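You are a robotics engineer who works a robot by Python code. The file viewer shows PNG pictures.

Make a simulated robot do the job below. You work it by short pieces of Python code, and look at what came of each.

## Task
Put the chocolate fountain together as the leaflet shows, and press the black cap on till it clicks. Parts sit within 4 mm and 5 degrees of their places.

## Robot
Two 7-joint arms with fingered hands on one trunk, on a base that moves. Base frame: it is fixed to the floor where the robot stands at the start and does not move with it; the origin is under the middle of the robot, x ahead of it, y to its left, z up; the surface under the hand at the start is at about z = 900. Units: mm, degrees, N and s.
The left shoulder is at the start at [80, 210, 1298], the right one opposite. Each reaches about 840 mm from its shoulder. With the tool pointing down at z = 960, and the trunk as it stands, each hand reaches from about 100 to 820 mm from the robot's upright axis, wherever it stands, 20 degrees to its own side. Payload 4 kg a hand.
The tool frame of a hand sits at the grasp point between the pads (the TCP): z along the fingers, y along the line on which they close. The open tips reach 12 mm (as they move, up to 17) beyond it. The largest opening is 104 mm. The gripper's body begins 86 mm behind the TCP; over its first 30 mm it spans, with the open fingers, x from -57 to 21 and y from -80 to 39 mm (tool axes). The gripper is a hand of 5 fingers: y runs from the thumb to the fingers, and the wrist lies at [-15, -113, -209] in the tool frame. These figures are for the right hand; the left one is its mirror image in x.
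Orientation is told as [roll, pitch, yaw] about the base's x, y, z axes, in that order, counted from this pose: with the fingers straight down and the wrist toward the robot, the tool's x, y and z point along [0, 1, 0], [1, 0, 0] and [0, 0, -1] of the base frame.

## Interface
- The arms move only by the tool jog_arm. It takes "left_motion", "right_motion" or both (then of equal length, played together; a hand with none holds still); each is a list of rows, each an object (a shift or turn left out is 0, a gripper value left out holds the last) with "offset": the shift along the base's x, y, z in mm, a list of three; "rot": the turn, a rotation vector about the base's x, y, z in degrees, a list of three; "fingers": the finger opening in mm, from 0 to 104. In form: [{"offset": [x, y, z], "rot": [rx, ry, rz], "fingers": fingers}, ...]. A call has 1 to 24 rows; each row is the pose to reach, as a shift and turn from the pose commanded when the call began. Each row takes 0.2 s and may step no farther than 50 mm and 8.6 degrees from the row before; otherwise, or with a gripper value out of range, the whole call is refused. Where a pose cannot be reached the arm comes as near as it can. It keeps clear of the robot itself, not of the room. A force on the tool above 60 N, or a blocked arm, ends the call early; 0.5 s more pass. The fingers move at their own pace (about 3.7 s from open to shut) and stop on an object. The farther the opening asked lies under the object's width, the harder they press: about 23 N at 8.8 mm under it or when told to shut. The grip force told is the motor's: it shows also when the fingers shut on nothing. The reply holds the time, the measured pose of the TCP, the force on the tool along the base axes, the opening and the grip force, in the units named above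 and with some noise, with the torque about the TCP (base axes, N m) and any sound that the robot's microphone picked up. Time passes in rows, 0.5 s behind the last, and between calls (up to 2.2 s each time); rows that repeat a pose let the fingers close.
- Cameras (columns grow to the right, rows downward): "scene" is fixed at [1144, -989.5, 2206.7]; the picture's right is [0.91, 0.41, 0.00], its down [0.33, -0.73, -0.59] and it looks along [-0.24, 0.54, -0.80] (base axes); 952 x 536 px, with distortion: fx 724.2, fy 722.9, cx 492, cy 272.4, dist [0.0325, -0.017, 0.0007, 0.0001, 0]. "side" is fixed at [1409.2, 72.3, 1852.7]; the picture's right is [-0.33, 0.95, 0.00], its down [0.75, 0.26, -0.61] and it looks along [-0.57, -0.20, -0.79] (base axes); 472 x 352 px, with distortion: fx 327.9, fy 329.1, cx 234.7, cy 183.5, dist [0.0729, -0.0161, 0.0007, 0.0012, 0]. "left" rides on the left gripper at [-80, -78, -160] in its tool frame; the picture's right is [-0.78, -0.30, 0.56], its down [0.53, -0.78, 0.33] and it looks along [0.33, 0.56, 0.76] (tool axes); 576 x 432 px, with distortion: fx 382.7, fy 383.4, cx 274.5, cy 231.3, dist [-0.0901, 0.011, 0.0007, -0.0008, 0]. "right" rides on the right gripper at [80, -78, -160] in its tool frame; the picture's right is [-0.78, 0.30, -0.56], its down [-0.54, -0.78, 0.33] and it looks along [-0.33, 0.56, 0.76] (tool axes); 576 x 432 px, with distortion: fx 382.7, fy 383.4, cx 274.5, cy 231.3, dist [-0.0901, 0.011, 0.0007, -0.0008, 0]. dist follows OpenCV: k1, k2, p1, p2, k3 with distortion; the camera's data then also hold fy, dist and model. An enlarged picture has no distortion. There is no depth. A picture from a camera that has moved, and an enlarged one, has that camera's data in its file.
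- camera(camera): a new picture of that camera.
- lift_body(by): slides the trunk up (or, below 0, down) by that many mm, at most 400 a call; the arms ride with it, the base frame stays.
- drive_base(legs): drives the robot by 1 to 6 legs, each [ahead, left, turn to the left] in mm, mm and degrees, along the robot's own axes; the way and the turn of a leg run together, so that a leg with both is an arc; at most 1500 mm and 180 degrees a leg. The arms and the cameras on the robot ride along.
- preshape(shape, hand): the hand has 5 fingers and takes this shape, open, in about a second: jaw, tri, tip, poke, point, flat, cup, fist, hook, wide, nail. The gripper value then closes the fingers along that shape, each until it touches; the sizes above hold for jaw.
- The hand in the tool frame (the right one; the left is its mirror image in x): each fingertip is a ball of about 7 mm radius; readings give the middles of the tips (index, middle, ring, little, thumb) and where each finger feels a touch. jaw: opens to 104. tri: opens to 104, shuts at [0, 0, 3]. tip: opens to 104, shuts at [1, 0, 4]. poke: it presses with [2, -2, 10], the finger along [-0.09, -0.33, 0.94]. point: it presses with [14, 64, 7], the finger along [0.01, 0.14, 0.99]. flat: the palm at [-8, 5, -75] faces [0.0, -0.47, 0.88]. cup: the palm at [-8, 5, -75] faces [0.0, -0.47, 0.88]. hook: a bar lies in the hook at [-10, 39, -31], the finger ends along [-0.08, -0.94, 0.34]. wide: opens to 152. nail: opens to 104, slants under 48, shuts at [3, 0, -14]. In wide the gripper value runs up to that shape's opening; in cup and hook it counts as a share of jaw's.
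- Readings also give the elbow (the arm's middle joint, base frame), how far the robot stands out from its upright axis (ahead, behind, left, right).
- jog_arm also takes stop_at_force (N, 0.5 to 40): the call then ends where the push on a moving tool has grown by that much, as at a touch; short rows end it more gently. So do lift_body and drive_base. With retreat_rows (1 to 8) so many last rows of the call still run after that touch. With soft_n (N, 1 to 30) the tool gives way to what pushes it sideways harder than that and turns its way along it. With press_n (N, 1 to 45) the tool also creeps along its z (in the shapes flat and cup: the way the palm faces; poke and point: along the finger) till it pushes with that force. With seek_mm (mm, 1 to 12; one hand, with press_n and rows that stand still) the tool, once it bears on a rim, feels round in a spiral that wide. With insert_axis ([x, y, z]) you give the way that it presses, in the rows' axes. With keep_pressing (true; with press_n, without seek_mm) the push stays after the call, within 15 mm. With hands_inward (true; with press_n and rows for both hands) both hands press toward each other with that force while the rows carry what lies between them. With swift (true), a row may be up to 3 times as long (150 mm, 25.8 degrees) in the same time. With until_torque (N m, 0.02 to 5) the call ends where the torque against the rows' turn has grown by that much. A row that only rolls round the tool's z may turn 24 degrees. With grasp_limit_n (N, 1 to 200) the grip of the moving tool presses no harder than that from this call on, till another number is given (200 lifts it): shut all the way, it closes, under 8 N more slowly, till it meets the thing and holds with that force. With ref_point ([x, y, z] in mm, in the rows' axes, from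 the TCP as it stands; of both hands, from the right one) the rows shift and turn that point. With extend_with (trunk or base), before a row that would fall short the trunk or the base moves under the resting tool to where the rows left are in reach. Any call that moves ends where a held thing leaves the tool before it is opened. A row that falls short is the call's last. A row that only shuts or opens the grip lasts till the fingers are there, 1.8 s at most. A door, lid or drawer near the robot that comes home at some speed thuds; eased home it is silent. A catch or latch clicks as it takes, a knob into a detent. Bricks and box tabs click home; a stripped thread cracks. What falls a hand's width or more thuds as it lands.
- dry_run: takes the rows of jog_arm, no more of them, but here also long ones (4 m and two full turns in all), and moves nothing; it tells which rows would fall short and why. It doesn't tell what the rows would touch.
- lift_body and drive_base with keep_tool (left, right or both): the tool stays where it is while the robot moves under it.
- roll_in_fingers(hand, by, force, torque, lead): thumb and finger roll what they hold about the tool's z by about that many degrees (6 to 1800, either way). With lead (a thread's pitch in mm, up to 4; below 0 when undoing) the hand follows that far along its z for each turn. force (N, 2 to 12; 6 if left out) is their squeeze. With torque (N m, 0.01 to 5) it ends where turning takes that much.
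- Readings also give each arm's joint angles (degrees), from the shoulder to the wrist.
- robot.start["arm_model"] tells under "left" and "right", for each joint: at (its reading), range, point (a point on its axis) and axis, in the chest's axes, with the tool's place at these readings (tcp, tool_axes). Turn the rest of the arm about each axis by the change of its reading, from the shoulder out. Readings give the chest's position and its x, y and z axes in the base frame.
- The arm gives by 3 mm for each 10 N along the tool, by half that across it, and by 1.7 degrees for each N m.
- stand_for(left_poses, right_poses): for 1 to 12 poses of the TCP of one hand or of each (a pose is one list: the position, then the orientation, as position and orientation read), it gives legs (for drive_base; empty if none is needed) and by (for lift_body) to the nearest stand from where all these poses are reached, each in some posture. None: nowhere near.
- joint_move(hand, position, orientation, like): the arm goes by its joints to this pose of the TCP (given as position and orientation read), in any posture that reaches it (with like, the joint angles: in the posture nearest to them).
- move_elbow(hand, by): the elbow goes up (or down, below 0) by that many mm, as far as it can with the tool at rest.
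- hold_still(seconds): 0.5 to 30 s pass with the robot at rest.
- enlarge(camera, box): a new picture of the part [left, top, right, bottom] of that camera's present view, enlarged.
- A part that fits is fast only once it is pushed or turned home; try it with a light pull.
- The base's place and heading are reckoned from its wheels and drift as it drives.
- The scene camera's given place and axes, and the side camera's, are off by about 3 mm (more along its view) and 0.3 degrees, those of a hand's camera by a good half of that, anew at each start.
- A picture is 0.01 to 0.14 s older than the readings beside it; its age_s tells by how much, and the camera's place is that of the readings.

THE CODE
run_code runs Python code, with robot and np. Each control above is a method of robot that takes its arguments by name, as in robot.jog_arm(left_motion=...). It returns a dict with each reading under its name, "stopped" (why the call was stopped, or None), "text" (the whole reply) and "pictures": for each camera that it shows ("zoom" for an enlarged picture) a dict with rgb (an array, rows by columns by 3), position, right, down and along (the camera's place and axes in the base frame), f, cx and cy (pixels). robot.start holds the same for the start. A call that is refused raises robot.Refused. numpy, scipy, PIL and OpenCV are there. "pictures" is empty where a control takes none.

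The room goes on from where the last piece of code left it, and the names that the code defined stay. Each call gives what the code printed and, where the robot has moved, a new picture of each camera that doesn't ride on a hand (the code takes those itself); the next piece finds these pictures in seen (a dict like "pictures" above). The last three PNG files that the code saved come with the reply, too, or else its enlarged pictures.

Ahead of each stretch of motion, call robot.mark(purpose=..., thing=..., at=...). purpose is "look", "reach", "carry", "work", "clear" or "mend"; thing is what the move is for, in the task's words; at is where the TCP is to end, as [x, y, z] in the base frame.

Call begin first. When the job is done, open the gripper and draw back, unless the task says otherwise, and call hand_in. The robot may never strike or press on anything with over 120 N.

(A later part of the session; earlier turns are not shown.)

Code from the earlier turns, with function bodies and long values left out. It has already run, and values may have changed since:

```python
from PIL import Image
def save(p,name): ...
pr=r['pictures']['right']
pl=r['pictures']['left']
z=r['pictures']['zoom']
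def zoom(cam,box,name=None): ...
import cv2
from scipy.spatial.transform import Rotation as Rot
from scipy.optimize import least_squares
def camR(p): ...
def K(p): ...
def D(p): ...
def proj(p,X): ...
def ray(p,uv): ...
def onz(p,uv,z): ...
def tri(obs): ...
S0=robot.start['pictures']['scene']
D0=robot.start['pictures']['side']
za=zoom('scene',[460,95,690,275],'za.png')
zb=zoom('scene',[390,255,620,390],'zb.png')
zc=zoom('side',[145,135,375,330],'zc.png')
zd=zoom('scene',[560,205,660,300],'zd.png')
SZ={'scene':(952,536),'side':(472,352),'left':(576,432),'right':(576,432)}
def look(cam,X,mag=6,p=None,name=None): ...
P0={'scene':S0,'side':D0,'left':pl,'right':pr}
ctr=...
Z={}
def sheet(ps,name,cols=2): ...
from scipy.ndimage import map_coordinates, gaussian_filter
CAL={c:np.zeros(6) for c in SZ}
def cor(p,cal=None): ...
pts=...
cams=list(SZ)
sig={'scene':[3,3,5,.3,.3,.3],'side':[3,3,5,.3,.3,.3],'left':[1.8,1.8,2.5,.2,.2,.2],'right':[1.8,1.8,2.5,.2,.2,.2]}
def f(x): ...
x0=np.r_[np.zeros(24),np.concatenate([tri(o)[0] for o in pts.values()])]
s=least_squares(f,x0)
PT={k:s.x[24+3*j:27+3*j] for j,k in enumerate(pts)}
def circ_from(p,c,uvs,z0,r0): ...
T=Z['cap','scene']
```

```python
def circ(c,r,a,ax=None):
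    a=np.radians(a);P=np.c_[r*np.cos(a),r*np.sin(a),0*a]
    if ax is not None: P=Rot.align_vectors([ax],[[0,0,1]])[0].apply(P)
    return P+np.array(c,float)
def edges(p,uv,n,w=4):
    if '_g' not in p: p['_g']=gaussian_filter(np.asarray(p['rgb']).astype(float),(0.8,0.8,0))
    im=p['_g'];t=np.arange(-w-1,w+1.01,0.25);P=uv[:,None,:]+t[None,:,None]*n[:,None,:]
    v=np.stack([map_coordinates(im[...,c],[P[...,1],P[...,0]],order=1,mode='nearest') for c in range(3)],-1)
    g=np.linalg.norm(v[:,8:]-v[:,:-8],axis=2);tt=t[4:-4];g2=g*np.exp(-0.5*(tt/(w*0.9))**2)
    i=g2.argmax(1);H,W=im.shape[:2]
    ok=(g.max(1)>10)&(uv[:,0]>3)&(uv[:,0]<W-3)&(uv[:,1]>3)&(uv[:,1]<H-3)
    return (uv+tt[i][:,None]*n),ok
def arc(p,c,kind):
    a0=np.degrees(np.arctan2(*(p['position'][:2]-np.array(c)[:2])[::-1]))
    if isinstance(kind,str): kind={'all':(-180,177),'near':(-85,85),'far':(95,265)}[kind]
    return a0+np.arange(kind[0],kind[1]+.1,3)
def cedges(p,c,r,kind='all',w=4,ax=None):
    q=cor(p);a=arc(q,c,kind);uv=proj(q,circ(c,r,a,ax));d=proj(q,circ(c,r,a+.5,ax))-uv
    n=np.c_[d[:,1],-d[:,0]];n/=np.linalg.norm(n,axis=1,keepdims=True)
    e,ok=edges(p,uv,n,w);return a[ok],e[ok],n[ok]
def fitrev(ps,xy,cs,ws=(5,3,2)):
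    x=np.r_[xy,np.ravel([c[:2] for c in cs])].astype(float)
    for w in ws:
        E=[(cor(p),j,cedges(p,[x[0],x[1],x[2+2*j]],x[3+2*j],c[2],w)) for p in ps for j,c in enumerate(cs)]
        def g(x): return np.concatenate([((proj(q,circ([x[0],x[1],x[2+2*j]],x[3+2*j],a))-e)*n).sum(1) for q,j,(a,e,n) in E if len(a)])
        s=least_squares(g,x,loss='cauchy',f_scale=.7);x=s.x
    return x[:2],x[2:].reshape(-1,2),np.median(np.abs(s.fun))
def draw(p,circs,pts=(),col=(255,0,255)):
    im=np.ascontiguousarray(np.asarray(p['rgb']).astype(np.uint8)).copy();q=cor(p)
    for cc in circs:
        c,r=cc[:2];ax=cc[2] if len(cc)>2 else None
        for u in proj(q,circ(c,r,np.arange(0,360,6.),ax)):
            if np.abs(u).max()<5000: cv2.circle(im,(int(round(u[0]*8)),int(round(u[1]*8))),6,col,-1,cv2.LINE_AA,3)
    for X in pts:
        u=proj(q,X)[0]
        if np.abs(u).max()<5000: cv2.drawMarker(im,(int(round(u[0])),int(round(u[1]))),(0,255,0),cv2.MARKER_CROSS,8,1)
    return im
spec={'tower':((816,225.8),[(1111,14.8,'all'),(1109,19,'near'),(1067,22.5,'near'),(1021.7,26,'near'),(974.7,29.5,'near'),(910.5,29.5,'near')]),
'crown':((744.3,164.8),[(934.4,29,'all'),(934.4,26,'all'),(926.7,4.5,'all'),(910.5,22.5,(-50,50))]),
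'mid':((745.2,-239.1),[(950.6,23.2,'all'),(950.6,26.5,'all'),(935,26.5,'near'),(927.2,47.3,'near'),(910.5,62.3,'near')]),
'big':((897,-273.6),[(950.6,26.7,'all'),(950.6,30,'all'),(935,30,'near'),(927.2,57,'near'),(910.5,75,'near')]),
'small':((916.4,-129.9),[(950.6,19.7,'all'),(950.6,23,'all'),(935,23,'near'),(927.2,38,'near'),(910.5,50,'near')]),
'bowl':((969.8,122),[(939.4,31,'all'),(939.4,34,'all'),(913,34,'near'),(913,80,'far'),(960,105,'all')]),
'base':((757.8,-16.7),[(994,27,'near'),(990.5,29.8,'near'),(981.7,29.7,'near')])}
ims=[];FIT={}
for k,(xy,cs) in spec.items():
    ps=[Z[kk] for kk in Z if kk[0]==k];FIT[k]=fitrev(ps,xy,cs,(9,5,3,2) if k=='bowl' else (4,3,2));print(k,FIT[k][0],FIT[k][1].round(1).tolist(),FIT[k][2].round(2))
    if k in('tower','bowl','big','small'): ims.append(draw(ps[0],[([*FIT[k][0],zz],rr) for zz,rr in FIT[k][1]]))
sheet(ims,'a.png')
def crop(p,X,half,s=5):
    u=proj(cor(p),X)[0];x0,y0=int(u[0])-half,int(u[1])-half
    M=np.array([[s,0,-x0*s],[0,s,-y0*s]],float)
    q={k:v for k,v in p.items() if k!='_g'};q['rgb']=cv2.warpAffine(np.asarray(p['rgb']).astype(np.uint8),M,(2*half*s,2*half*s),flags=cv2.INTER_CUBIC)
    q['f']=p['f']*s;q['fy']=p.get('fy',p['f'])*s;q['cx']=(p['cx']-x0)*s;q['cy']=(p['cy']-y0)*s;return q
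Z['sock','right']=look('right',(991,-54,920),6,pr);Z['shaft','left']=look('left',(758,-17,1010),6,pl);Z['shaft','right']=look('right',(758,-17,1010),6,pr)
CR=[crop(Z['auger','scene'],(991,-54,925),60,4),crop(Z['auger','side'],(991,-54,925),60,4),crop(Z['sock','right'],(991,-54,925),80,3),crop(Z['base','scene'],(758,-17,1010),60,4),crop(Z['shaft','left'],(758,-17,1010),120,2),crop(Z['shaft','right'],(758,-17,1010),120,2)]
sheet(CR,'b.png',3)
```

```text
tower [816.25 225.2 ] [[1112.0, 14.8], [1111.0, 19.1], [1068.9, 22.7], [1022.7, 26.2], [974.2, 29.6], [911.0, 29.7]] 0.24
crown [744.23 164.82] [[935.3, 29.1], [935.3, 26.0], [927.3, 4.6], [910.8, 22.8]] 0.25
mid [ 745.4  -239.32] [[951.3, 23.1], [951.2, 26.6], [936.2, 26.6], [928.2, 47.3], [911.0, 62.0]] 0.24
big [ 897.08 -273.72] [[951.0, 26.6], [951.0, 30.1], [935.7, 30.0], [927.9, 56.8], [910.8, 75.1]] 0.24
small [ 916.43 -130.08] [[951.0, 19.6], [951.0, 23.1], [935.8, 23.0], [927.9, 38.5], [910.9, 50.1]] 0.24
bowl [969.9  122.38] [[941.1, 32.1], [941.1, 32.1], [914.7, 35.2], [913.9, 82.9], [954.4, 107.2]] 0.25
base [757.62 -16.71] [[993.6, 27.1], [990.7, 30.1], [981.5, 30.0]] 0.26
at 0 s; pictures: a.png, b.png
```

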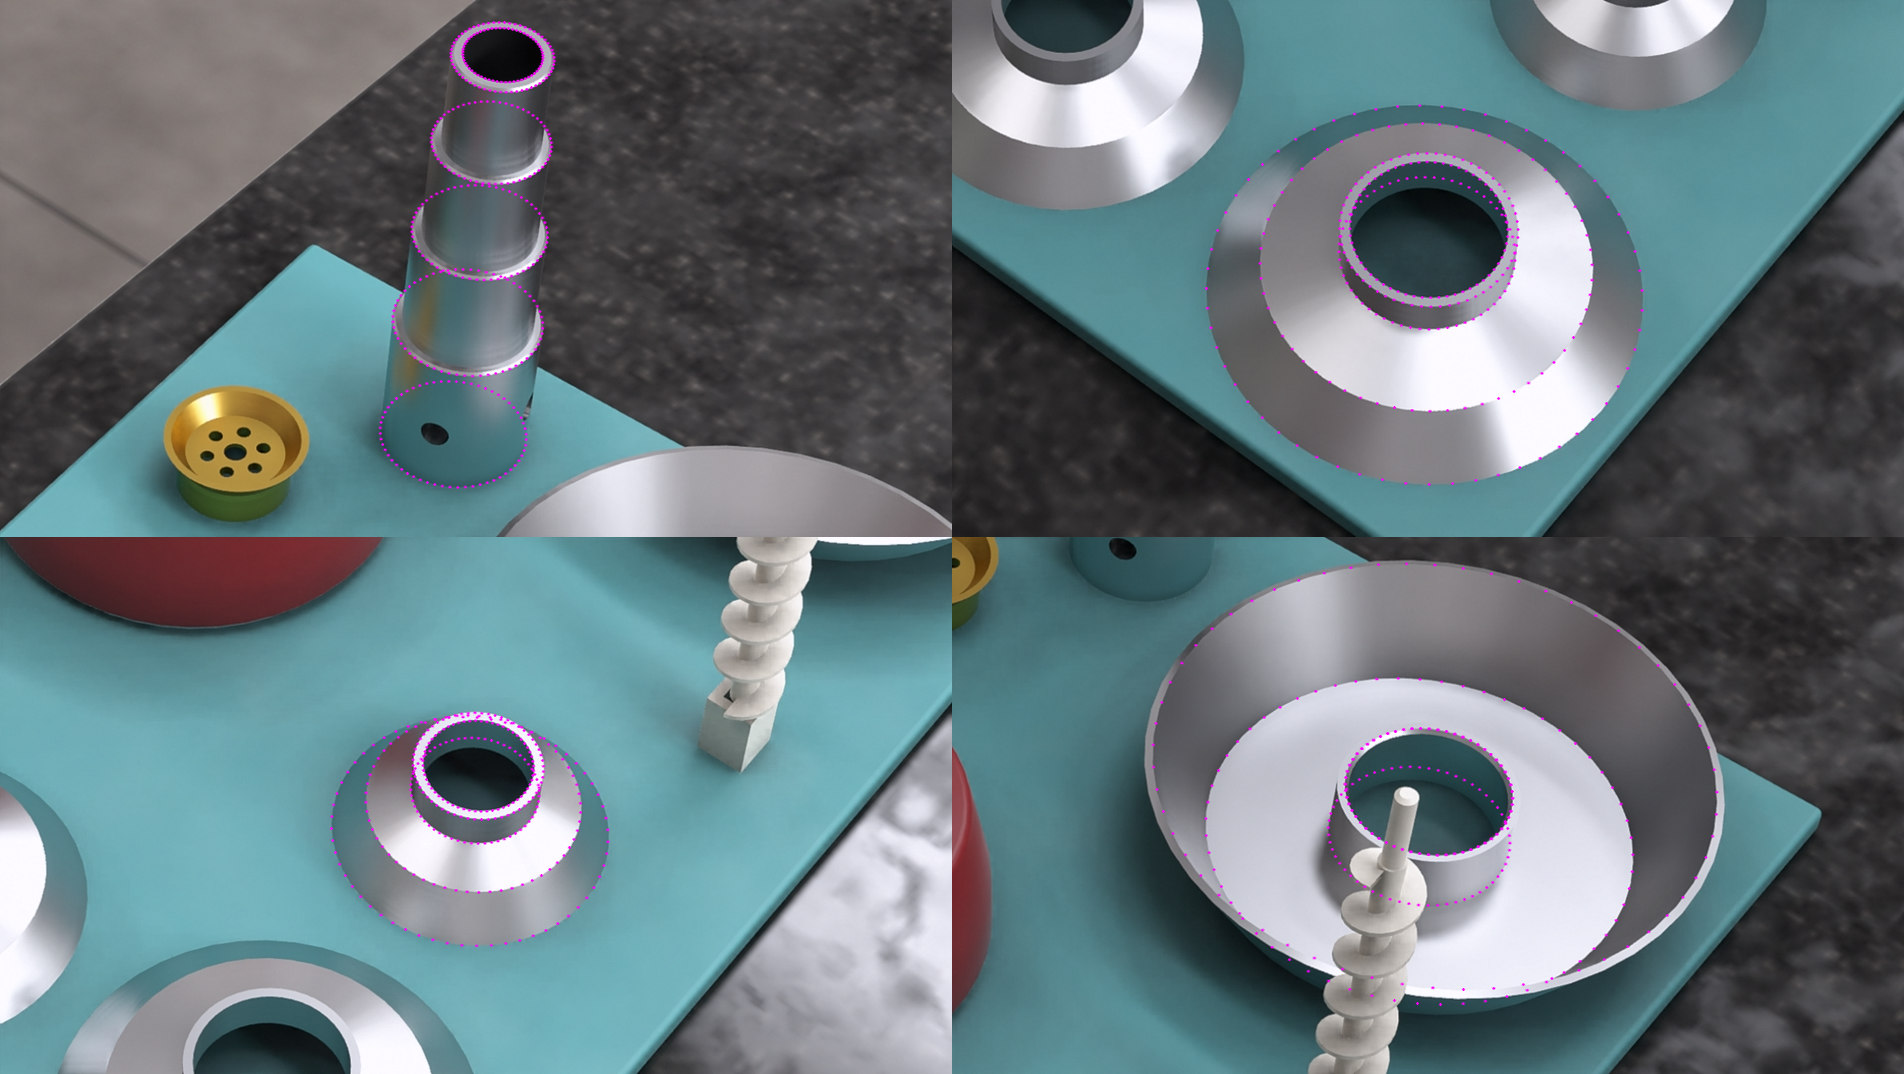

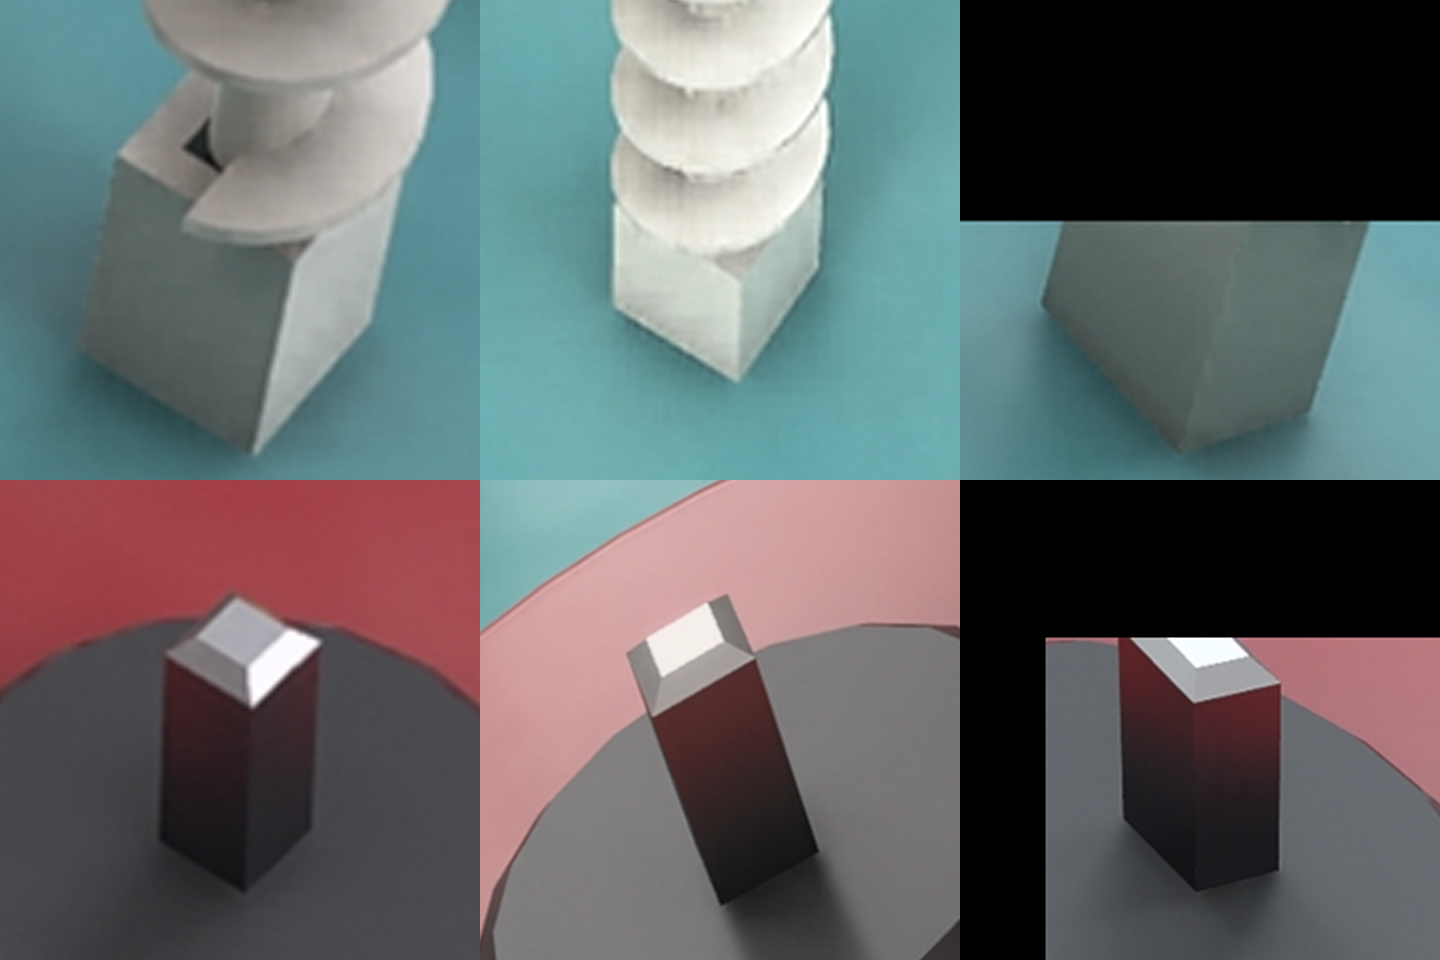

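```python
def sq(p,uvs,z):
    P=onz(cor(p),uvs,z)[:,:2];e=np.diff(P,axis=0)
    print((P[0]+P[2])/2,np.linalg.norm(e,axis=1),(np.degrees(np.arctan2(e[:,1],e[:,0]))+45)%90-45)
sq(CR[0],[(80,350),(254,457),(373,318)],911)
sq(CR[1],[(134,305),(259,382),(340,264)],911)
sq(CR[2],[(82,305),(221,452),(350,409)],911)
sq(CR[3],[(165,175),(252,228),(323,162)],1019.5)
sq(CR[3],[(159,359),(245,412),(313,346)],993.6)
sq(CR[4],[(147,175),(172,237),(277,176),(248,114)],1019.5)
sq(CR[5],[(163,338),(237,411),(319,390)],993.6)
A=Z['auger','scene']
print('pin',circ_from(A,PT['auger'],[(504,45),(530,47),(516,55)],1135,4),circ_from(A,PT['auger'],[(488,112),(516,115),(501,123)],1100,5), circ_from(A,PT['auger'],[(451,163),(537,143),(490,185)],1080,13))
print(tri([(cor(Z['cap','scene']),(264,146)),(cor(pr),(293,188))]))
print(tri([(cor(S0),(171,438)),(cor(D0),(95,56))]), onz(cor(S0),[(405,359),(236,512),(141,458),(659,39)],900), onz(cor(pr),[(110,341)],903))
print('base outline',onz(cor(S0),[(363,250),(310,230),(370,272),(218,290),(226,345),(255,363)],200))
AM=robot.start['arm_model']
R0=np.array([[0,1,0],[1,0,0],[0,0,-1.]]).T
def ori2R(o): return Rot.from_euler('xyz',o,degrees=True).as_matrix()@R0
def R2ori(R): return Rot.from_matrix(R@R0.T).as_euler('xyz',degrees=True)
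def fk(h,q):
    m=AM[h];R=np.eye(3);t=np.zeros(3);J=[];Ax=[]
    for i in range(7):
        p=np.array(m['point'][i]);a=np.array(m['axis'][i]);a=a/np.linalg.norm(a)
        J.append(R@p+t);Ax.append(R@a)
        Ri=cv2.Rodrigues(a*np.radians(q[i]-m['at'][i]))[0];t=t+R@(p-Ri@p);R=R@Ri
    return R@np.array(m['tcp'])+t,R@np.array(m['tool_axes']).T,np.array(J),np.array(Ax)
for h in('left','right'):
    p,R,J,Ax=fk(h,[0]*7);print(h,p,R,J,Ax,sep='\n')
```

```text
[991.24 -54.12] [18.9 19.7] [-14.49 -14.17]
[990.48 -54.43] [19.2  19.47] [-14.7  -14.36]
[990.68 -54.9 ] [18.89 18.74] [-13.21 -14.25]
[757.77 -16.71] [10.11 10.38] [-14.96 -15.37]
[757.6  -16.54] [10.14 10.29] [-15.05 -14.4 ]
[757.76 -16.37] [ 9.72 10.29  9.9 ] [-14.81 -14.47 -13.64]
[757.32 -17.4 ] [10.04  9.87] [-13.68 -15.  ]
pin (array([1136. ,    4.2]), array([-0.1,  0. ,  0. ])) (array([1102.2,    4.6]), array([ 0.1, -0.1, -0. ])) (array([1082.3,   15.2]), array([ 0.5, -0.1, -0.4]))
(array([ 644.6, -375.8, 1164.4]), array([0.1, 0.1]))
(array([ 517.9, -776.4, 1163.3]), array([0.9, 0.9])) [[ 681.57 -389.08  900.  ]
 [ 555.22 -787.61  900.  ]
 [ 333.45 -776.28  900.  ]
 [ 849.67  859.07  900.  ]] [ 499.07 -332.13  903.  ]
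base outline [[  91.22  258.06  200.  ]
 [-127.27  259.12  200.  ]
 [ 161.71  184.54  200.  ]
 [-264.2   -90.42  200.  ]
 [-109.69 -255.22  200.  ]
 [  12.36 -271.91  200.  ]]
left
[  43.55  195.54 -835.62]
[[-0.   0.8 -0.6]
 [ 1.  -0.  -0. ]
 [-0.  -0.6 -0.8]]
[[  76.4   211.6    70.  ]
 [  76.61  211.51   -0.  ]
 [  76.93  211.46  -90.  ]
 [  57.41  211.23 -300.05]
 [  77.68  211.11 -396.06]
 [  78.21  210.91 -600.07]
 [  78.38  210.81 -670.15]]
[[-0.  0.  1.]
 [-0. -1.  0.]
 [-0.  0.  1.]
 [-0. -1.  0.]
 [-0.  0.  1.]
 [-0. -1.  0.]
 [-0.  0.  1.]]
right
[  43.31 -194.37 -835.01]
[[ 0.   0.8 -0.6]
 [ 1.  -0.  -0. ]
 [-0.  -0.6 -0.8]]
[[  76.4  -208.4    70.5 ]
 [  76.61 -208.48    0.5 ]
 [  76.9  -208.52  -89.44]
 [  57.38 -208.81 -299.52]
 [  77.58 -208.91 -395.55]
 [  78.08 -209.14 -599.52]
 [  78.21 -209.25 -669.46]]
[[ 0. -0. -1.]
 [-0. -1.  0.]
 [ 0. -0. -1.]
 [ 0. -1.  0.]
 [ 0. -0. -1.]
 [-0. -1.  0.]
 [ 0. -0. -1.]]
at 0 s; pictures: none, as the robot has not moved
```

```python
mask=np.zeros((432,576),np.uint8)
cv2.fillPoly(mask,[np.array([(270,205),(295,188),(390,158),(420,165),(576,295),(576,432),(197,432),(222,385),(290,320),(345,272),(310,245),(275,225)])],1)
def handcam(h,p,R):
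    s=1 if h=='right' else -1
    b=pr if h=='right' else pl;Rs=ori2R(robot.start[h+'_orientation'])
    q={k:v for k,v in b.items() if k not in('rgb','_g')};q['position']=np.array(p)+R@np.array([80*s,-78,-160])
    for k in('right','down','along'): q[k]=R@Rs.T@b[k]
    return q
TL,TR,BL=np.array([644.6,-375.8,1164]),np.array([517.9,-776.4,1163]),np.array([499,-332,903.])
G=np.array([TL+a*(TR-TL)+b*(BL-TL) for a in np.linspace(0,1,12) for b in np.linspace(0,1,9)])
def vis(p,o):
    q=handcam('right',p,ori2R(o));uv=proj(q,G);ok=((G-q['position'])@q['along']>0)&(uv[:,0]>0)&(uv[:,0]<575)&(uv[:,1]>0)&(uv[:,1]<431)
    i=np.clip(uv.astype(int),0,[575,431]);return (ok&(mask[i[:,1],i[:,0]]==0)).mean()
for p in[(485,-343,1255),(450,-343,1255),(430,-380,1255),(485,-300,1255),(485,-343,1300)]:
    print(p,[(y,round(vis(p,(0,0,y)),2)) for y in range(-30,-100,-10)])
r=robot.dry_run(right_motion=[{'rot':[0,0,-60]}]);print(r)
```

```text
(485, -343, 1255) [(-30, np.float64(0.43)), (-40, np.float64(0.49)), (-50, np.float64(0.6)), (-60, np.float64(0.77)), (-70, np.float64(0.85)), (-80, np.float64(0.94)), (-90, np.float64(1.0))]
(450, -343, 1255) [(-30, np.float64(0.47)), (-40, np.float64(0.56)), (-50, np.float64(0.72)), (-60, np.float64(0.83)), (-70, np.float64(0.91)), (-80, np.float64(0.97)), (-90, np.float64(0.96))]
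(430, -380, 1255) [(-30, np.float64(0.58)), (-40, np.float64(0.67)), (-50, np.float64(0.81)), (-60, np.float64(0.89)), (-70, np.float64(0.94)), (-80, np.float64(0.94)), (-90, np.float64(0.9))]
(485, -300, 1255) [(-30, np.float64(0.35)), (-40, np.float64(0.43)), (-50, np.float64(0.56)), (-60, np.float64(0.71)), (-70, np.float64(0.81)), (-80, np.float64(0.94)), (-90, np.float64(1.0))]
(485, -343, 1300) [(-30, np.float64(0.46)), (-40, np.float64(0.55)), (-50, np.float64(0.66)), (-60, np.float64(0.81)), (-70, np.float64(0.9)), (-80, np.float64(0.95)), (-90, np.float64(1.0))]
{'stopped': None, 'text': "right hand would fall short: row 1 (row 1: the arm would meet the robot's body; short by 0.0 mm and 7.0 degrees; another posture of the arm reaches the last pose; with extend_with the robot looks for a place from which the rows are in reach)\nright fingertips at the last pose, as now bent (base frame): [[517.0, -388.0, 1253.0], [503.0, -397.0, 1252.0], [488.0, -406.0, 1256.0], [474.0, -412.0, 1275.0], [453.0, -290.0, 1254.0]]", 'right hand would fall short': "row 1 (row 1: the arm would meet the robot's body; short by 0.0 mm and 7.0 degrees; another posture of the arm reaches the last pose; with extend_with the robot looks for a place from which the rows are in reach)", 'right fingertips at the last pose, as now bent (base frame)': [[517.0, -388.0, 1253.0], [503.0, -397.0, 1252.0], [488.0, -406.0, 1256.0], [474.0, -412.0, 1275.0], [453.0, -290.0, 1254.0]], 'pictures': {}}
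at 0 s; pictures: scene, side
```

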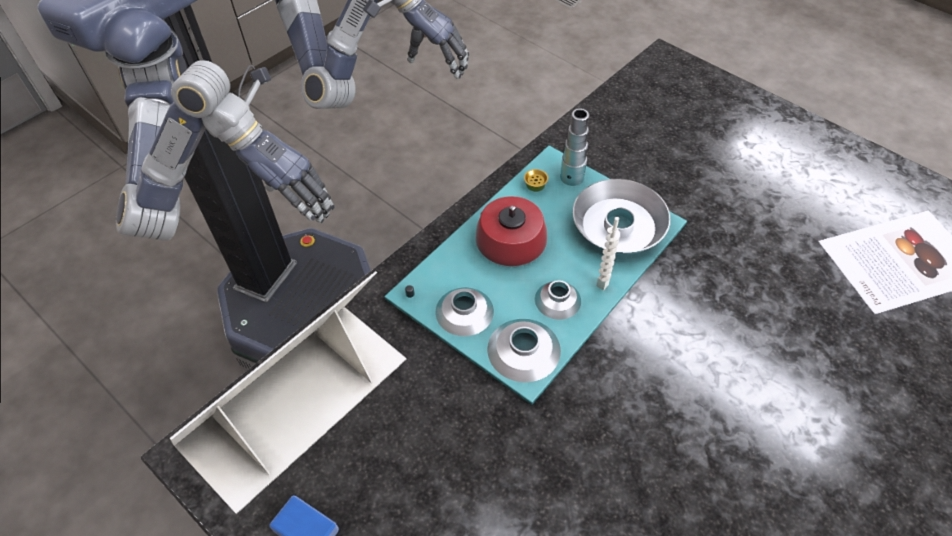

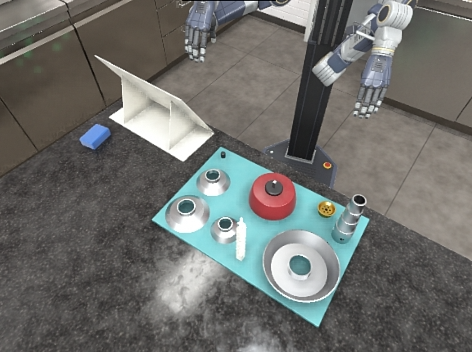

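```python
def Rz(a): a=np.radians(a);c,s=np.cos(a),np.sin(a);return np.array([[c,-s,0],[s,c,0],[0,0,1.]])
def Ry(a): a=np.radians(a);c,s=np.cos(a),np.sin(a);return np.array([[c,0,s],[0,1,0],[-s,0,c]])
def Rx(a): a=np.radians(a);c,s=np.cos(a),np.sin(a);return np.array([[1,0,0],[0,c,-s],[0,s,c]])
LIM=np.array(AM['left']['range']);ZR={h:fk(h,[0]*7) for h in('left','right')}
wrap=lambda a:(np.asarray(a)+180)%360-180
def zyz(R,s):
    b=np.degrees(np.arccos(np.clip(R[...,2,2],-1,1)));a=np.degrees(np.arctan2(R[...,1,2],R[...,0,2]));c=np.degrees(np.arctan2(R[...,2,1],-R[...,2,0]))
    return [np.stack([wrap(s*a),-b,wrap(s*c)],-1),np.stack([wrap(s*(a+180)),b,wrap(s*(c+180))],-1)]
def ik(h,p,R,chest=(4,-1.4,1298,0),step=5):
    C=Rz(chest[3]);p=C.T@(np.array(p)-chest[:3]);R=C.T@R;p0,Rt0,J0,_=ZR[h];s=1 if h=='left' else -1
    S=J0[1];W=p+R@Rt0.T@(J0[5]-p0);d=np.linalg.norm(W-S);L=np.hypot(20,300)
    if d>2*L-.5: return np.zeros((0,7)),np.zeros((0,3)),np.zeros(0),C@W+chest[:3]
    q4=2*np.degrees(np.arccos(d/2/L))-2*np.degrees(np.arctan2(20,300))
    e=np.array([-20,0,-300.]);w=e+Ry(-q4)@[20,0,-300];n=(W-S)/d
    Ra=Rot.align_vectors([n],[w/np.linalg.norm(w)])[0].as_matrix()
    Rs=Rot.from_rotvec(np.radians(np.arange(0,360,step))[:,None]*n).as_matrix()@Ra
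    Rw=np.transpose(Rs@Ry(-q4),(0,2,1))@R@Rt0.T;E=Rs@e+S
    a=zyz(Rs,s)[1];Q=np.concatenate([np.c_[a,np.full(len(a),q4),b] for b in zyz(Rw,s)[:1]])
    m=np.minimum(Q-LIM[:,0],LIM[:,1]-Q).min(1);ok=m>0
    return Q[ok],E[ok]@C.T+chest[:3],m[ok],C@W+chest[:3]
q0=np.array(robot.start['right_joint angles'])
Q,E,m,W=ik('right',robot.start['right_position'],ori2R([0,0,0]));i=np.abs(Q-q0).max(1).argmin();print(Q[i],E[i],q0)
rng=np.random.default_rng(0);out=[]
for _ in range(20000):
    p=np.array([485,-343,1255])+rng.uniform([-120,-120,0],[60,120,120]);o=rng.uniform([-40,-20,-70],[20,45,0])
    if vis(p,o)<.99: continue
    Q,E,m,W=ik('right',p,ori2R(o))
    if not len(Q): continue
    c=np.linalg.norm(Q-q0,axis=1);i=c.argmin()
    out.append((c[i]+np.degrees(Rot.from_euler('xyz',o,degrees=True).magnitude())+np.linalg.norm(p-[485,-343,1255])/4,p,o,Q[i],E[i]))
out.sort(key=lambda t:t[0])
for o in out[:8]: print(*[np.round(v) for v in o])
```

```text
[  56.04   77.32  -35.22   97.34   60.54 -110.63   17.14] [ 232.55 -456.09 1216.7 ] [  56.1   77.6  -34.9   98.1   60.9 -111.1   17.8]
127.0 [ 429. -403. 1347.] [-35.  20.  -5.] [  65.  118.  -63.   85.   81. -113.    6.] [ 180. -461. 1431.]
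175.0 [ 414. -383. 1315.] [-11.  10. -60.] [  69.  123.  -71.   86.   94. -114.   73.] [ 153. -455. 1457.]
175.0 [ 532. -260. 1303.] [-26. -12. -39.] [  29.  124.  -93.   80.   72. -112.   71.] [ 288. -348. 1467.]
176.0 [ 452. -350. 1290.] [ -0.  31. -63.] [  64.  114.  -72.   73.  104. -112.   78.] [ 184. -466. 1417.]
176.0 [ 447. -364. 1270.] [ -8.  18. -68.] [  63.  117.  -77.   81.   95. -112.   83.] [ 188. -458. 1430.]
178.0 [ 465. -389. 1278.] [-16.  19. -67.] [  55.  120.  -87.   68.   95. -113.   69.] [ 212. -435. 1448.]
180.0 [ 482. -373. 1307.] [-15.   8. -67.] [  50.  123.  -86.   70.   88. -115.   74.] [ 226. -416. 1463.]
186.0 [ 540. -448. 1330.] [-35.  40.  -2.] [  32.  111.  -72.   33.   57. -114.  -31.] [ 309. -376. 1403.]
at 0 s; pictures: none, as the robot has not moved
```

```python
ch=np.array([4,-1.4,1398,-14.5]);pc=Rz(-14.5)@[483,-340,1355]+[2,-3,0];Rc=ori2R([0,0,-14.5]);print(pc,vis(pc,[0,0,-14.5]))
out=[]
for _ in range(30000):
    p=pc+rng.uniform([-100,-100,-110],[100,100,60]);o=rng.uniform([-40,-20,-70],[20,35,10])
    if vis(p,o)<.99: continue
    Q,E,m,W=ik('right',p,ori2R(o),ch)
    if not len(Q): continue
    c=np.linalg.norm(Q-q0,axis=1);i=c.argmin()
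    out.append((c[i]+np.degrees(Rot.from_matrix(ori2R(o)@Rc.T).magnitude())+np.linalg.norm(p-pc)/4,p,o,Q[i],E[i]))
out.sort(key=lambda t:t[0])
for o in out[:10]: print(*[np.round(v) for v in o])
F=np.array([757.6,-16.7])
for u,v,zz in[(240,170,1398),(240,170,1440)]:
    st=np.r_[(Rz(-14.5)@[u,v,0])[:2],zz,-14.5];print('stand',st)
    for h,nm,p,rp in[('left','bowl',(970,122,930),(0,0)),('left','bowlP',(*F,1000),(0,0)),('left','tow',(816,225,1095),(0,0)),('left','towH',(*F,1425),(0,0)),('left','towS',(816,225,1050),(-90,0)),('left','towSH',(*F,1380),(-90,0)),('left','crown',(744,165,920),(0,0)),('left','crownH',(*F,1245),(0,0)),
      ('right','aug',(991,-54,1120),(0,0)),('right','augH',(*F,1255),(0,0)),('right','big',(897,-274,945),(45,0)),('right','mid',(745,-239,945),(45,0)),('right','small',(916,-130,945),(0,0)),('right','tierH',(*F,1265),(45,0)),('right','tierP',(*F,1072),(45,0)),('right','cap',(619,-247,925),(0,0))]:
        print(h,nm,[(y,len(ik(h,p,ori2R([*rp,y]),st)[0])) for y in range(-75,61,15)])
```

```text
[ 384.49 -453.1  1355.  ] 0.7962962962962963
48.0 [ 372. -479. 1415.] [ -7.   4. -11.] [  58.   93.  -38.   86.   69. -112.   10.] [ 102. -513. 1396.]
66.0 [ 336. -448. 1395.] [-21.   5.  -0.] [  63.   91.  -41.  104.   71. -113.    5.] [  77. -519. 1389.]
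71.0 [ 347. -442. 1360.] [-27.   7.   6.] [  59.   82.  -41.  109.   61. -114.   -4.] [  99. -509. 1344.]
73.0 [ 381. -478. 1401.] [-21.  11.  -0.] [  53.   93.  -42.   87.   62. -115.   -5.] [ 128. -505. 1397.]
75.0 [ 364. -466. 1391.] [-22.   9.   7.] [  59.   90.  -41.   96.   68. -112.   -8.] [ 100. -513. 1382.]
80.0 [ 384. -451. 1407.] [-28.  13.  -3.] [  52.   99.  -50.   90.   66. -114.    2.] [ 130. -502. 1434.]
80.0 [ 312. -410. 1414.] [-21.   1.  -1.] [  65.   95.  -37.  111.   78. -115.   15.] [  70. -520. 1410.]
81.0 [ 376. -364. 1389.] [-12.  -7. -22.] [  52.   97.  -49.  111.   64. -114.   48.] [ 131. -503. 1420.]
81.0 [ 415. -452. 1412.] [-19.  14.  -5.] [  47.  100.  -50.   78.   66. -113.    3.] [ 155. -491. 1438.]
81.0 [ 322. -432. 1402.] [-27.   5.   3.] [  64.   93.  -40.  109.   72. -114.    5.] [  75. -519. 1401.]
stand [ 274.92  104.49 1398.    -14.5 ]
left bowl [(-75, 0), (-60, 54), (-45, 55), (-30, 58), (-15, 57), (0, 57), (15, 55), (30, 54), (45, 54), (60, 0)]
left bowlP [(-75, 56), (-60, 57), (-45, 57), (-30, 57), (-15, 57), (0, 58), (15, 55), (30, 55), (45, 55), (60, 55)]
left tow [(-75, 49), (-60, 58), (-45, 60), (-30, 60), (-15, 61), (0, 60), (15, 61), (30, 60), (45, 58), (60, 44)]
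left towH [(-75, 23), (-60, 24), (-45, 25), (-30, 24), (-15, 22), (0, 20), (15, 18), (30, 15), (45, 13), (60, 10)]
left towS [(-75, 0), (-60, 0), (-45, 0), (-30, 50), (-15, 46), (0, 48), (15, 35), (30, 30), (45, 24), (60, 24)]
left towSH [(-75, 24), (-60, 31), (-45, 39), (-30, 43), (-15, 55), (0, 52), (15, 50), (30, 50), (45, 47), (60, 32)]
left crown [(-75, 52), (-60, 54), (-45, 51), (-30, 47), (-15, 44), (0, 45), (15, 46), (30, 53), (45, 53), (60, 53)]
left crownH [(-75, 45), (-60, 51), (-45, 51), (-30, 51), (-15, 46), (0, 39), (15, 36), (30, 32), (45, 29), (60, 26)]
right aug [(-75, 0), (-60, 0), (-45, 0), (-30, 0), (-15, 59), (0, 58), (15, 59), (30, 0), (45, 0), (60, 0)]
right augH [(-75, 28), (-60, 31), (-45, 35), (-30, 38), (-15, 44), (0, 50), (15, 50), (30, 51), (45, 42), (60, 39)]
right big [(-75, 51), (-60, 52), (-45, 56), (-30, 53), (-15, 0), (0, 0), (15, 0), (30, 0), (45, 0), (60, 0)]
right mid [(-75, 43), (-60, 45), (-45, 49), (-30, 54), (-15, 51), (0, 51), (15, 52), (30, 0), (45, 0), (60, 0)]
right small [(-75, 0), (-60, 0), (-45, 54), (-30, 56), (-15, 58), (0, 57), (15, 58), (30, 56), (45, 0), (60, 0)]
right tierH [(-75, 33), (-60, 50), (-45, 52), (-30, 53), (-15, 53), (0, 52), (15, 43), (30, 41), (45, 34), (60, 25)]
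right tierP [(-75, 50), (-60, 52), (-45, 52), (-30, 53), (-15, 55), (0, 57), (15, 54), (30, 54), (45, 52), (60, 51)]
right cap [(-75, 53), (-60, 45), (-45, 42), (-30, 40), (-15, 41), (0, 42), (15, 47), (30, 54), (45, 54), (60, 54)]
stand [ 274.92  104.49 1440.    -14.5 ]
left bowl [(-75, 0), (-60, 0), (-45, 54), (-30, 58), (-15, 57), (0, 57), (15, 54), (30, 53), (45, 0), (60, 0)]
left bowlP [(-75, 57), (-60, 56), (-45, 55), (-30, 56), (-15, 56), (0, 56), (15, 54), (30, 55), (45, 54), (60, 55)]
left tow [(-75, 56), (-60, 57), (-45, 59), (-30, 58), (-15, 59), (0, 58), (15, 59), (30, 58), (45, 58), (60, 53)]
left towH [(-75, 26), (-60, 29), (-45, 30), (-30, 29), (-15, 25), (0, 24), (15, 21), (30, 18), (45, 16), (60, 13)]
left towS [(-75, 0), (-60, 0), (-45, 0), (-30, 0), (-15, 49), (0, 47), (15, 42), (30, 31), (45, 25), (60, 25)]
left towSH [(-75, 24), (-60, 29), (-45, 38), (-30, 46), (-15, 60), (0, 57), (15, 55), (30, 55), (45, 47), (60, 36)]
left crown [(-75, 52), (-60, 52), (-45, 49), (-30, 43), (-15, 42), (0, 42), (15, 44), (30, 52), (45, 51), (60, 53)]
left crownH [(-75, 55), (-60, 54), (-45, 54), (-30, 53), (-15, 54), (0, 49), (15, 41), (30, 36), (45, 34), (60, 29)]
right aug [(-75, 0), (-60, 0), (-45, 0), (-30, 0), (-15, 59), (0, 58), (15, 59), (30, 0), (45, 0), (60, 0)]
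right augH [(-75, 32), (-60, 36), (-45, 40), (-30, 46), (-15, 54), (0, 53), (15, 53), (30, 54), (45, 55), (60, 47)]
right big [(-75, 50), (-60, 53), (-45, 55), (-30, 0), (-15, 0), (0, 0), (15, 0), (30, 0), (45, 0), (60, 0)]
right mid [(-75, 44), (-60, 45), (-45, 49), (-30, 51), (-15, 51), (0, 50), (15, 0), (30, 0), (45, 0), (60, 0)]
right small [(-75, 0), (-60, 0), (-45, 0), (-30, 56), (-15, 58), (0, 57), (15, 57), (30, 0), (45, 0), (60, 0)]
right tierH [(-75, 41), (-60, 51), (-45, 53), (-30, 54), (-15, 55), (0, 57), (15, 58), (30, 42), (45, 36), (60, 29)]
right tierP [(-75, 50), (-60, 44), (-45, 46), (-30, 51), (-15, 54), (0, 55), (15, 53), (30, 53), (45, 52), (60, 51)]
right cap [(-75, 50), (-60, 43), (-45, 40), (-30, 38), (-15, 38), (0, 42), (15, 47), (30, 53), (45, 52), (60, 54)]
at 0 s; pictures: none, as the robot has not moved
```

```python
print([(dz,vis(pc+[0,0,dz-100],[0,0,-14.5])) for dz in(100,130,160)])
robot.mark(purpose='look',thing='leaflet',at=[384,-453,1385])
r=robot.lift_body(by=130);print(r['stopped'])
r=robot.drive_base(legs=[[0,0,-14.5]]);print(r['text']);ST=r
def cam(c,name=None):
    global ST
    r=robot.camera(camera=c);p=r['pictures'][c];p['cam']=c
    if 'left_position' in r: ST=r
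    if name: save(p,name)
    return p
pr1=cam('right','r.png');pl1=cam('left','l.png')
```

```text
[(100, np.float64(0.7962962962962963)), (130, np.float64(0.8055555555555556)), (160, np.float64(0.8333333333333334))]
None
time: 3.9
left_position: [511.7, 40.7, 1302.7]
left_orientation: [0.2, 0.2, -14.6]
left_wrist_force: [0.2, -0.1, -0.5]
left_torque: [0.02, -0.02, 0.0]
left_finger_gap: 103.6
left_grip_force: 0.1
left_shape: jaw
left_fingertips: [[-6.2, 57.9, 2.7], [10.9, 59.2, 4.9], [28.0, 60.0, -0.1], [43.1, 56.1, -18.8], [-0.4, -59.5, 2.5]]
left_joint angles: [-36.9, 59.7, 38.0, 112.3, -38.3, -115.4, -28.6]
left_elbow: [278.6, -25.7, 1264.3]
right_position: [382.1, -455.1, 1385.0]
right_orientation: [0.2, 0.0, -14.6]
right_wrist_force: [-0.7, 0.4, 0.2]
right_torque: [0.0, 0.02, -0.02]
right_finger_gap: 103.9
right_grip_force: 0.0
right_shape: jaw
right_fingertips: [[6.8, 58.4, 3.2], [-11.3, 58.7, 4.2], [-28.2, 58.8, -0.5], [-42.9, 57.0, -18.7], [0.1, -60.1, 1.8]]
right_joint angles: [56.2, 77.5, -34.8, 98.1, 60.9, -111.2, 17.7]
right_elbow: [109.2, -502.5, 1347.0]
trunk travel left (down, up): [-803.0, 37.0]
robot x, y, heading: [0.8, -1.0, -14.7]
stands out: [560.0, 270.0, 298.0, 531.0]
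chest position: [2.9, -3.2, 1427.8]
chest axes: [[0.9676, -0.2524, -0.0023], [0.2524, 0.9676, 0.0018], [0.0017, -0.0024, 1.0]]
at 4 s; pictures: scene, side, r.png, l.png
```

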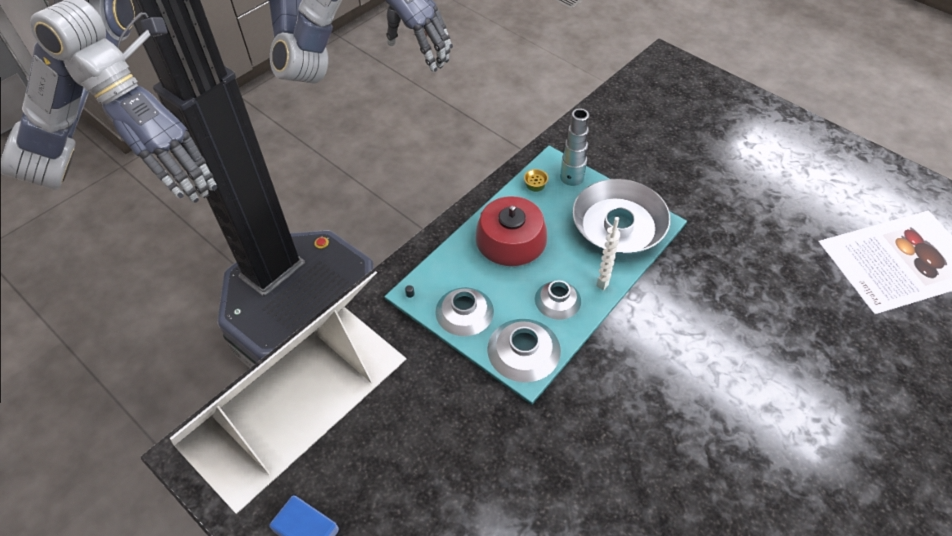

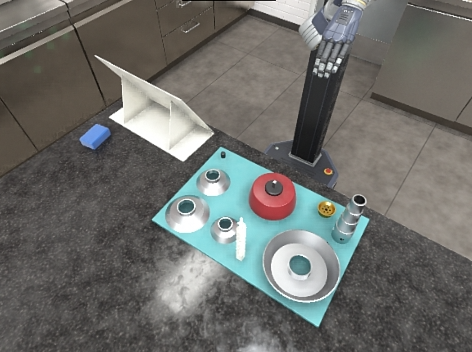

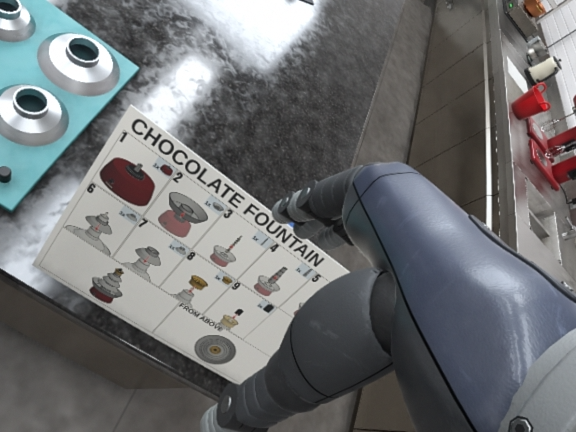

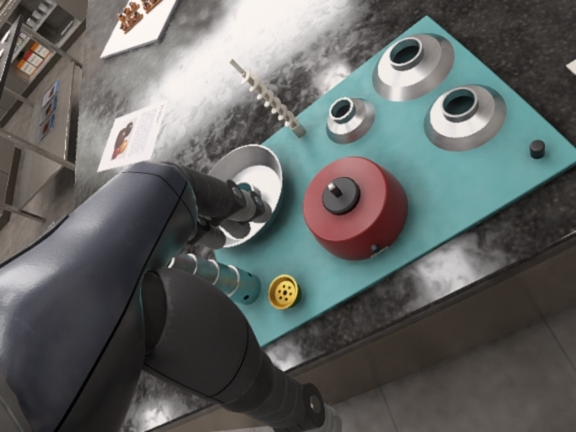

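```python
def rect(p,name,W=1680,H=1200):
    a,b=np.meshgrid(np.linspace(-.02,1.02,W),np.linspace(-.02,1.04,H));X=TL+a[...,None]*(TR-TL)+b[...,None]*(BL-TL)
    o=np.zeros((H,W,3),np.uint8)
    for aa in np.linspace(.08,.92,6):
        for bb in np.linspace(.1,.9,4):
            q=look('right',TL+aa*(TR-TL)+bb*(BL-TL),4.5,p);Xc=(X-q['position'])@camR(q).T
            u=(Xc[...,0]/Xc[...,2]*q['f']+q['cx']).astype(np.float32);v=(Xc[...,1]/Xc[...,2]*q['f']+q['cy']).astype(np.float32)
            m=(u>1)&(u<574)&(v>1)&(v<430);o[m]=cv2.remap(np.asarray(q['rgb']).astype(np.uint8),u,v,cv2.INTER_CUBIC)[m]
    Image.fromarray(o).save(name)
rect(pr1,'leaf.png')
```

```text
at 4 s; pictures: leaf.png
```

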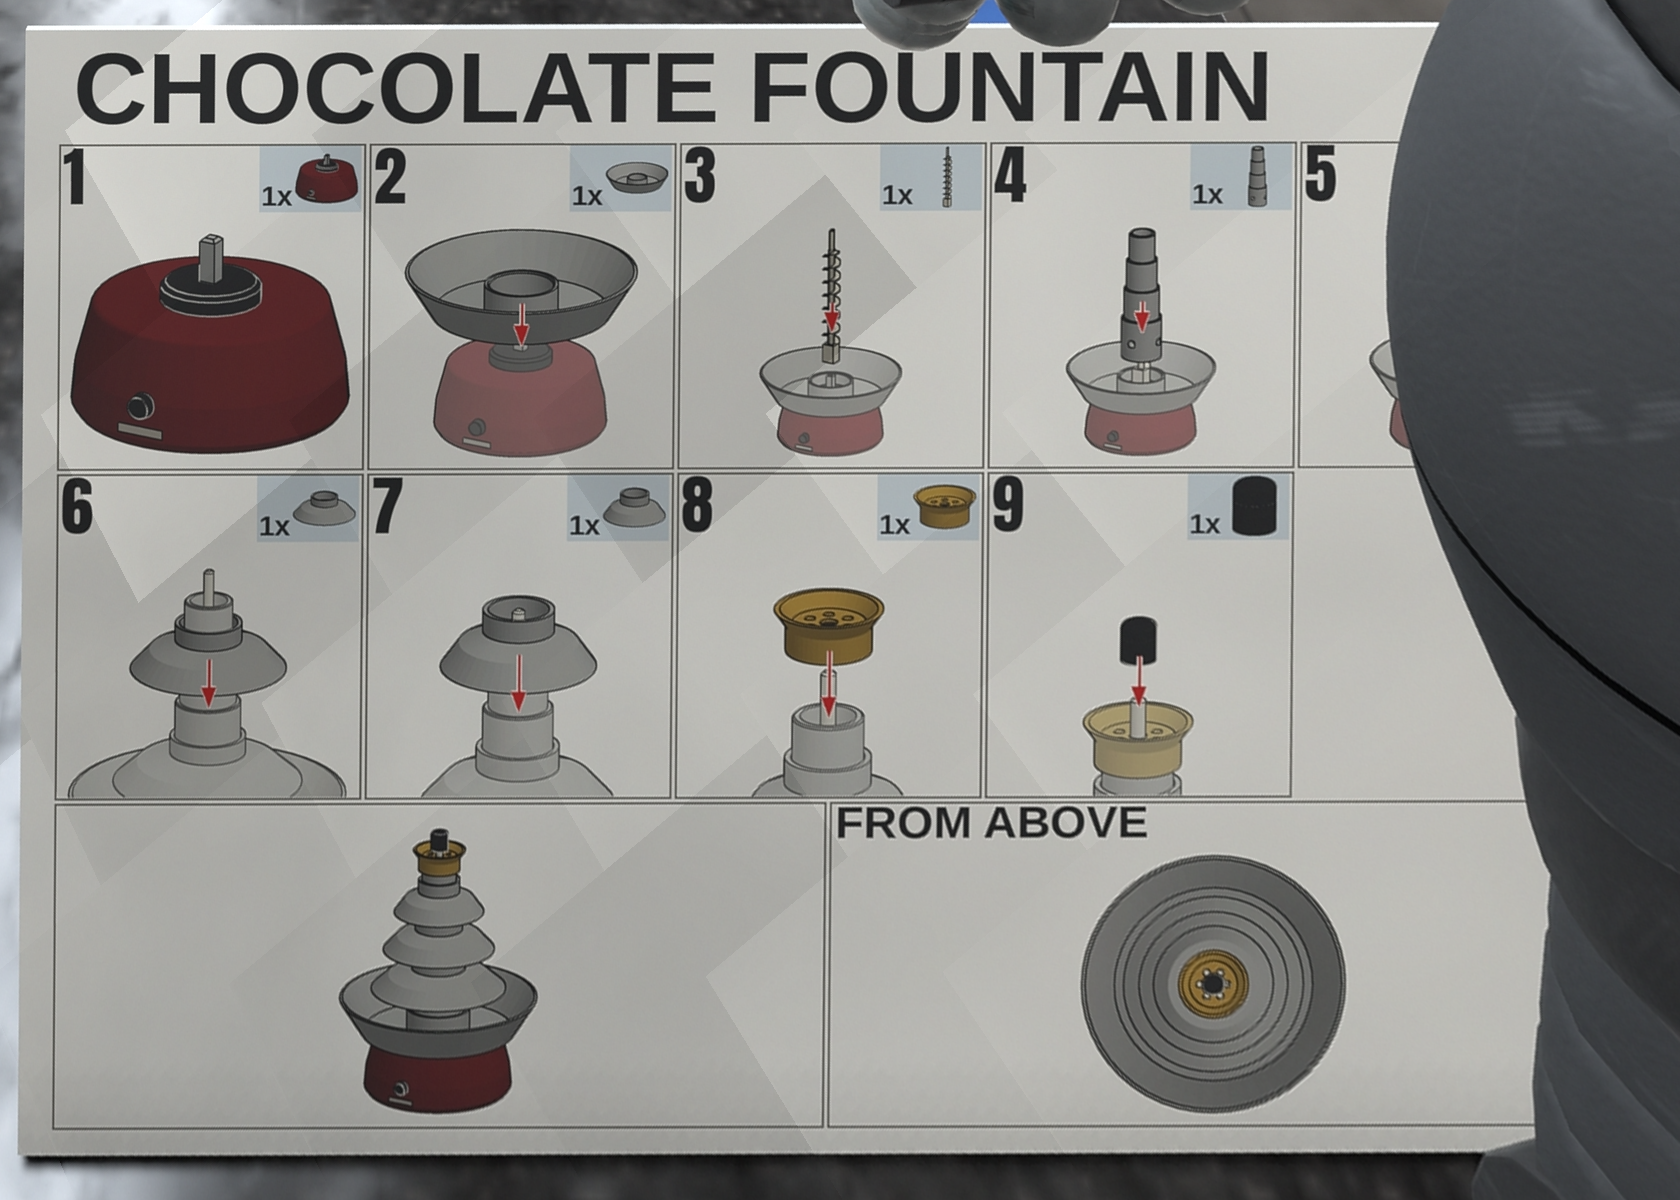

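```python
robot.mark(purpose='reach',thing='bowl',at=[812,139,1303])
r=robot.drive_base(legs=[[265,170,0]]);print(r['text'])
r=robot.preshape(shape='tri',hand='left');print(r['left_fingertips'],r['left_finger_gap']);ST=r
pr2=cam('right','r.png');pl2=cam('left','l.png')
for i in range(3):
    r=robot.camera(camera='left');print(r.keys(),r['pictures']['left']['position'],r['pictures']['left']['along']*100)
```

```text
time: 6.7
left_position: [807.5, 136.2, 1302.4]
left_orientation: [0.1, 0.3, -14.7]
left_wrist_force: [0.3, 1.0, 0.2]
left_torque: [0.0, 0.03, 0.02]
left_finger_gap: 103.6
left_grip_force: 0.0
left_shape: jaw
left_fingertips: [[-6.2, 57.9, 2.7], [10.9, 59.2, 4.9], [28.0, 60.0, -0.1], [43.1, 56.1, -18.8], [-0.4, -59.5, 2.5]]
left_joint angles: [-36.8, 59.7, 38.1, 112.3, -38.3, -115.4, -28.7]
left_elbow: [572.9, 71.4, 1261.5]
right_position: [676.3, -360.8, 1384.3]
right_orientation: [0.1, 0.0, -14.6]
right_wrist_force: [1.0, 0.3, 0.1]
right_torque: [0.03, -0.01, -0.02]
right_finger_gap: 103.9
right_grip_force: 0.1
right_shape: jaw
right_fingertips: [[6.8, 58.4, 3.2], [-11.3, 58.7, 4.2], [-28.2, 58.8, -0.5], [-42.9, 57.0, -18.7], [0.1, -60.1, 1.8]]
right_joint angles: [56.2, 77.5, -34.8, 98.1, 60.9, -111.2, 17.7]
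right_elbow: [404.7, -406.1, 1349.4]
trunk travel left (down, up): [-803.0, 37.0]
robot x, y, heading: [292.5, 93.0, -14.6]
stands out: [562.0, 270.0, 300.0, 530.0]
chest position: [298.6, 90.2, 1428.3]
chest axes: [[0.9675, -0.253, -0.0034], [0.253, 0.9675, 0.0006], [0.0031, -0.0015, 1.0]]
[[-9.0, 57.5, 2.9], [9.7, 58.5, 3.2], [25.2, -7.8, -51.9], [37.0, -9.6, -56.1], [-0.4, -59.5, 2.5]] 102.0
dict_keys(['stopped', 'text', 'taken', 'pictures']) [ 711.1   75.7 1465.2] [ 62.08  18.38 -76.21]
dict_keys(['stopped', 'text', 'taken', 'pictures']) [ 711.1   75.7 1465.2] [ 62.08  18.38 -76.21]
dict_keys(['stopped', 'text', 'taken', 'pictures']) [ 711.1   75.7 1465.2] [ 62.08  18.38 -76.21]
at 8 s; pictures: scene, side, r.png, l.png
```

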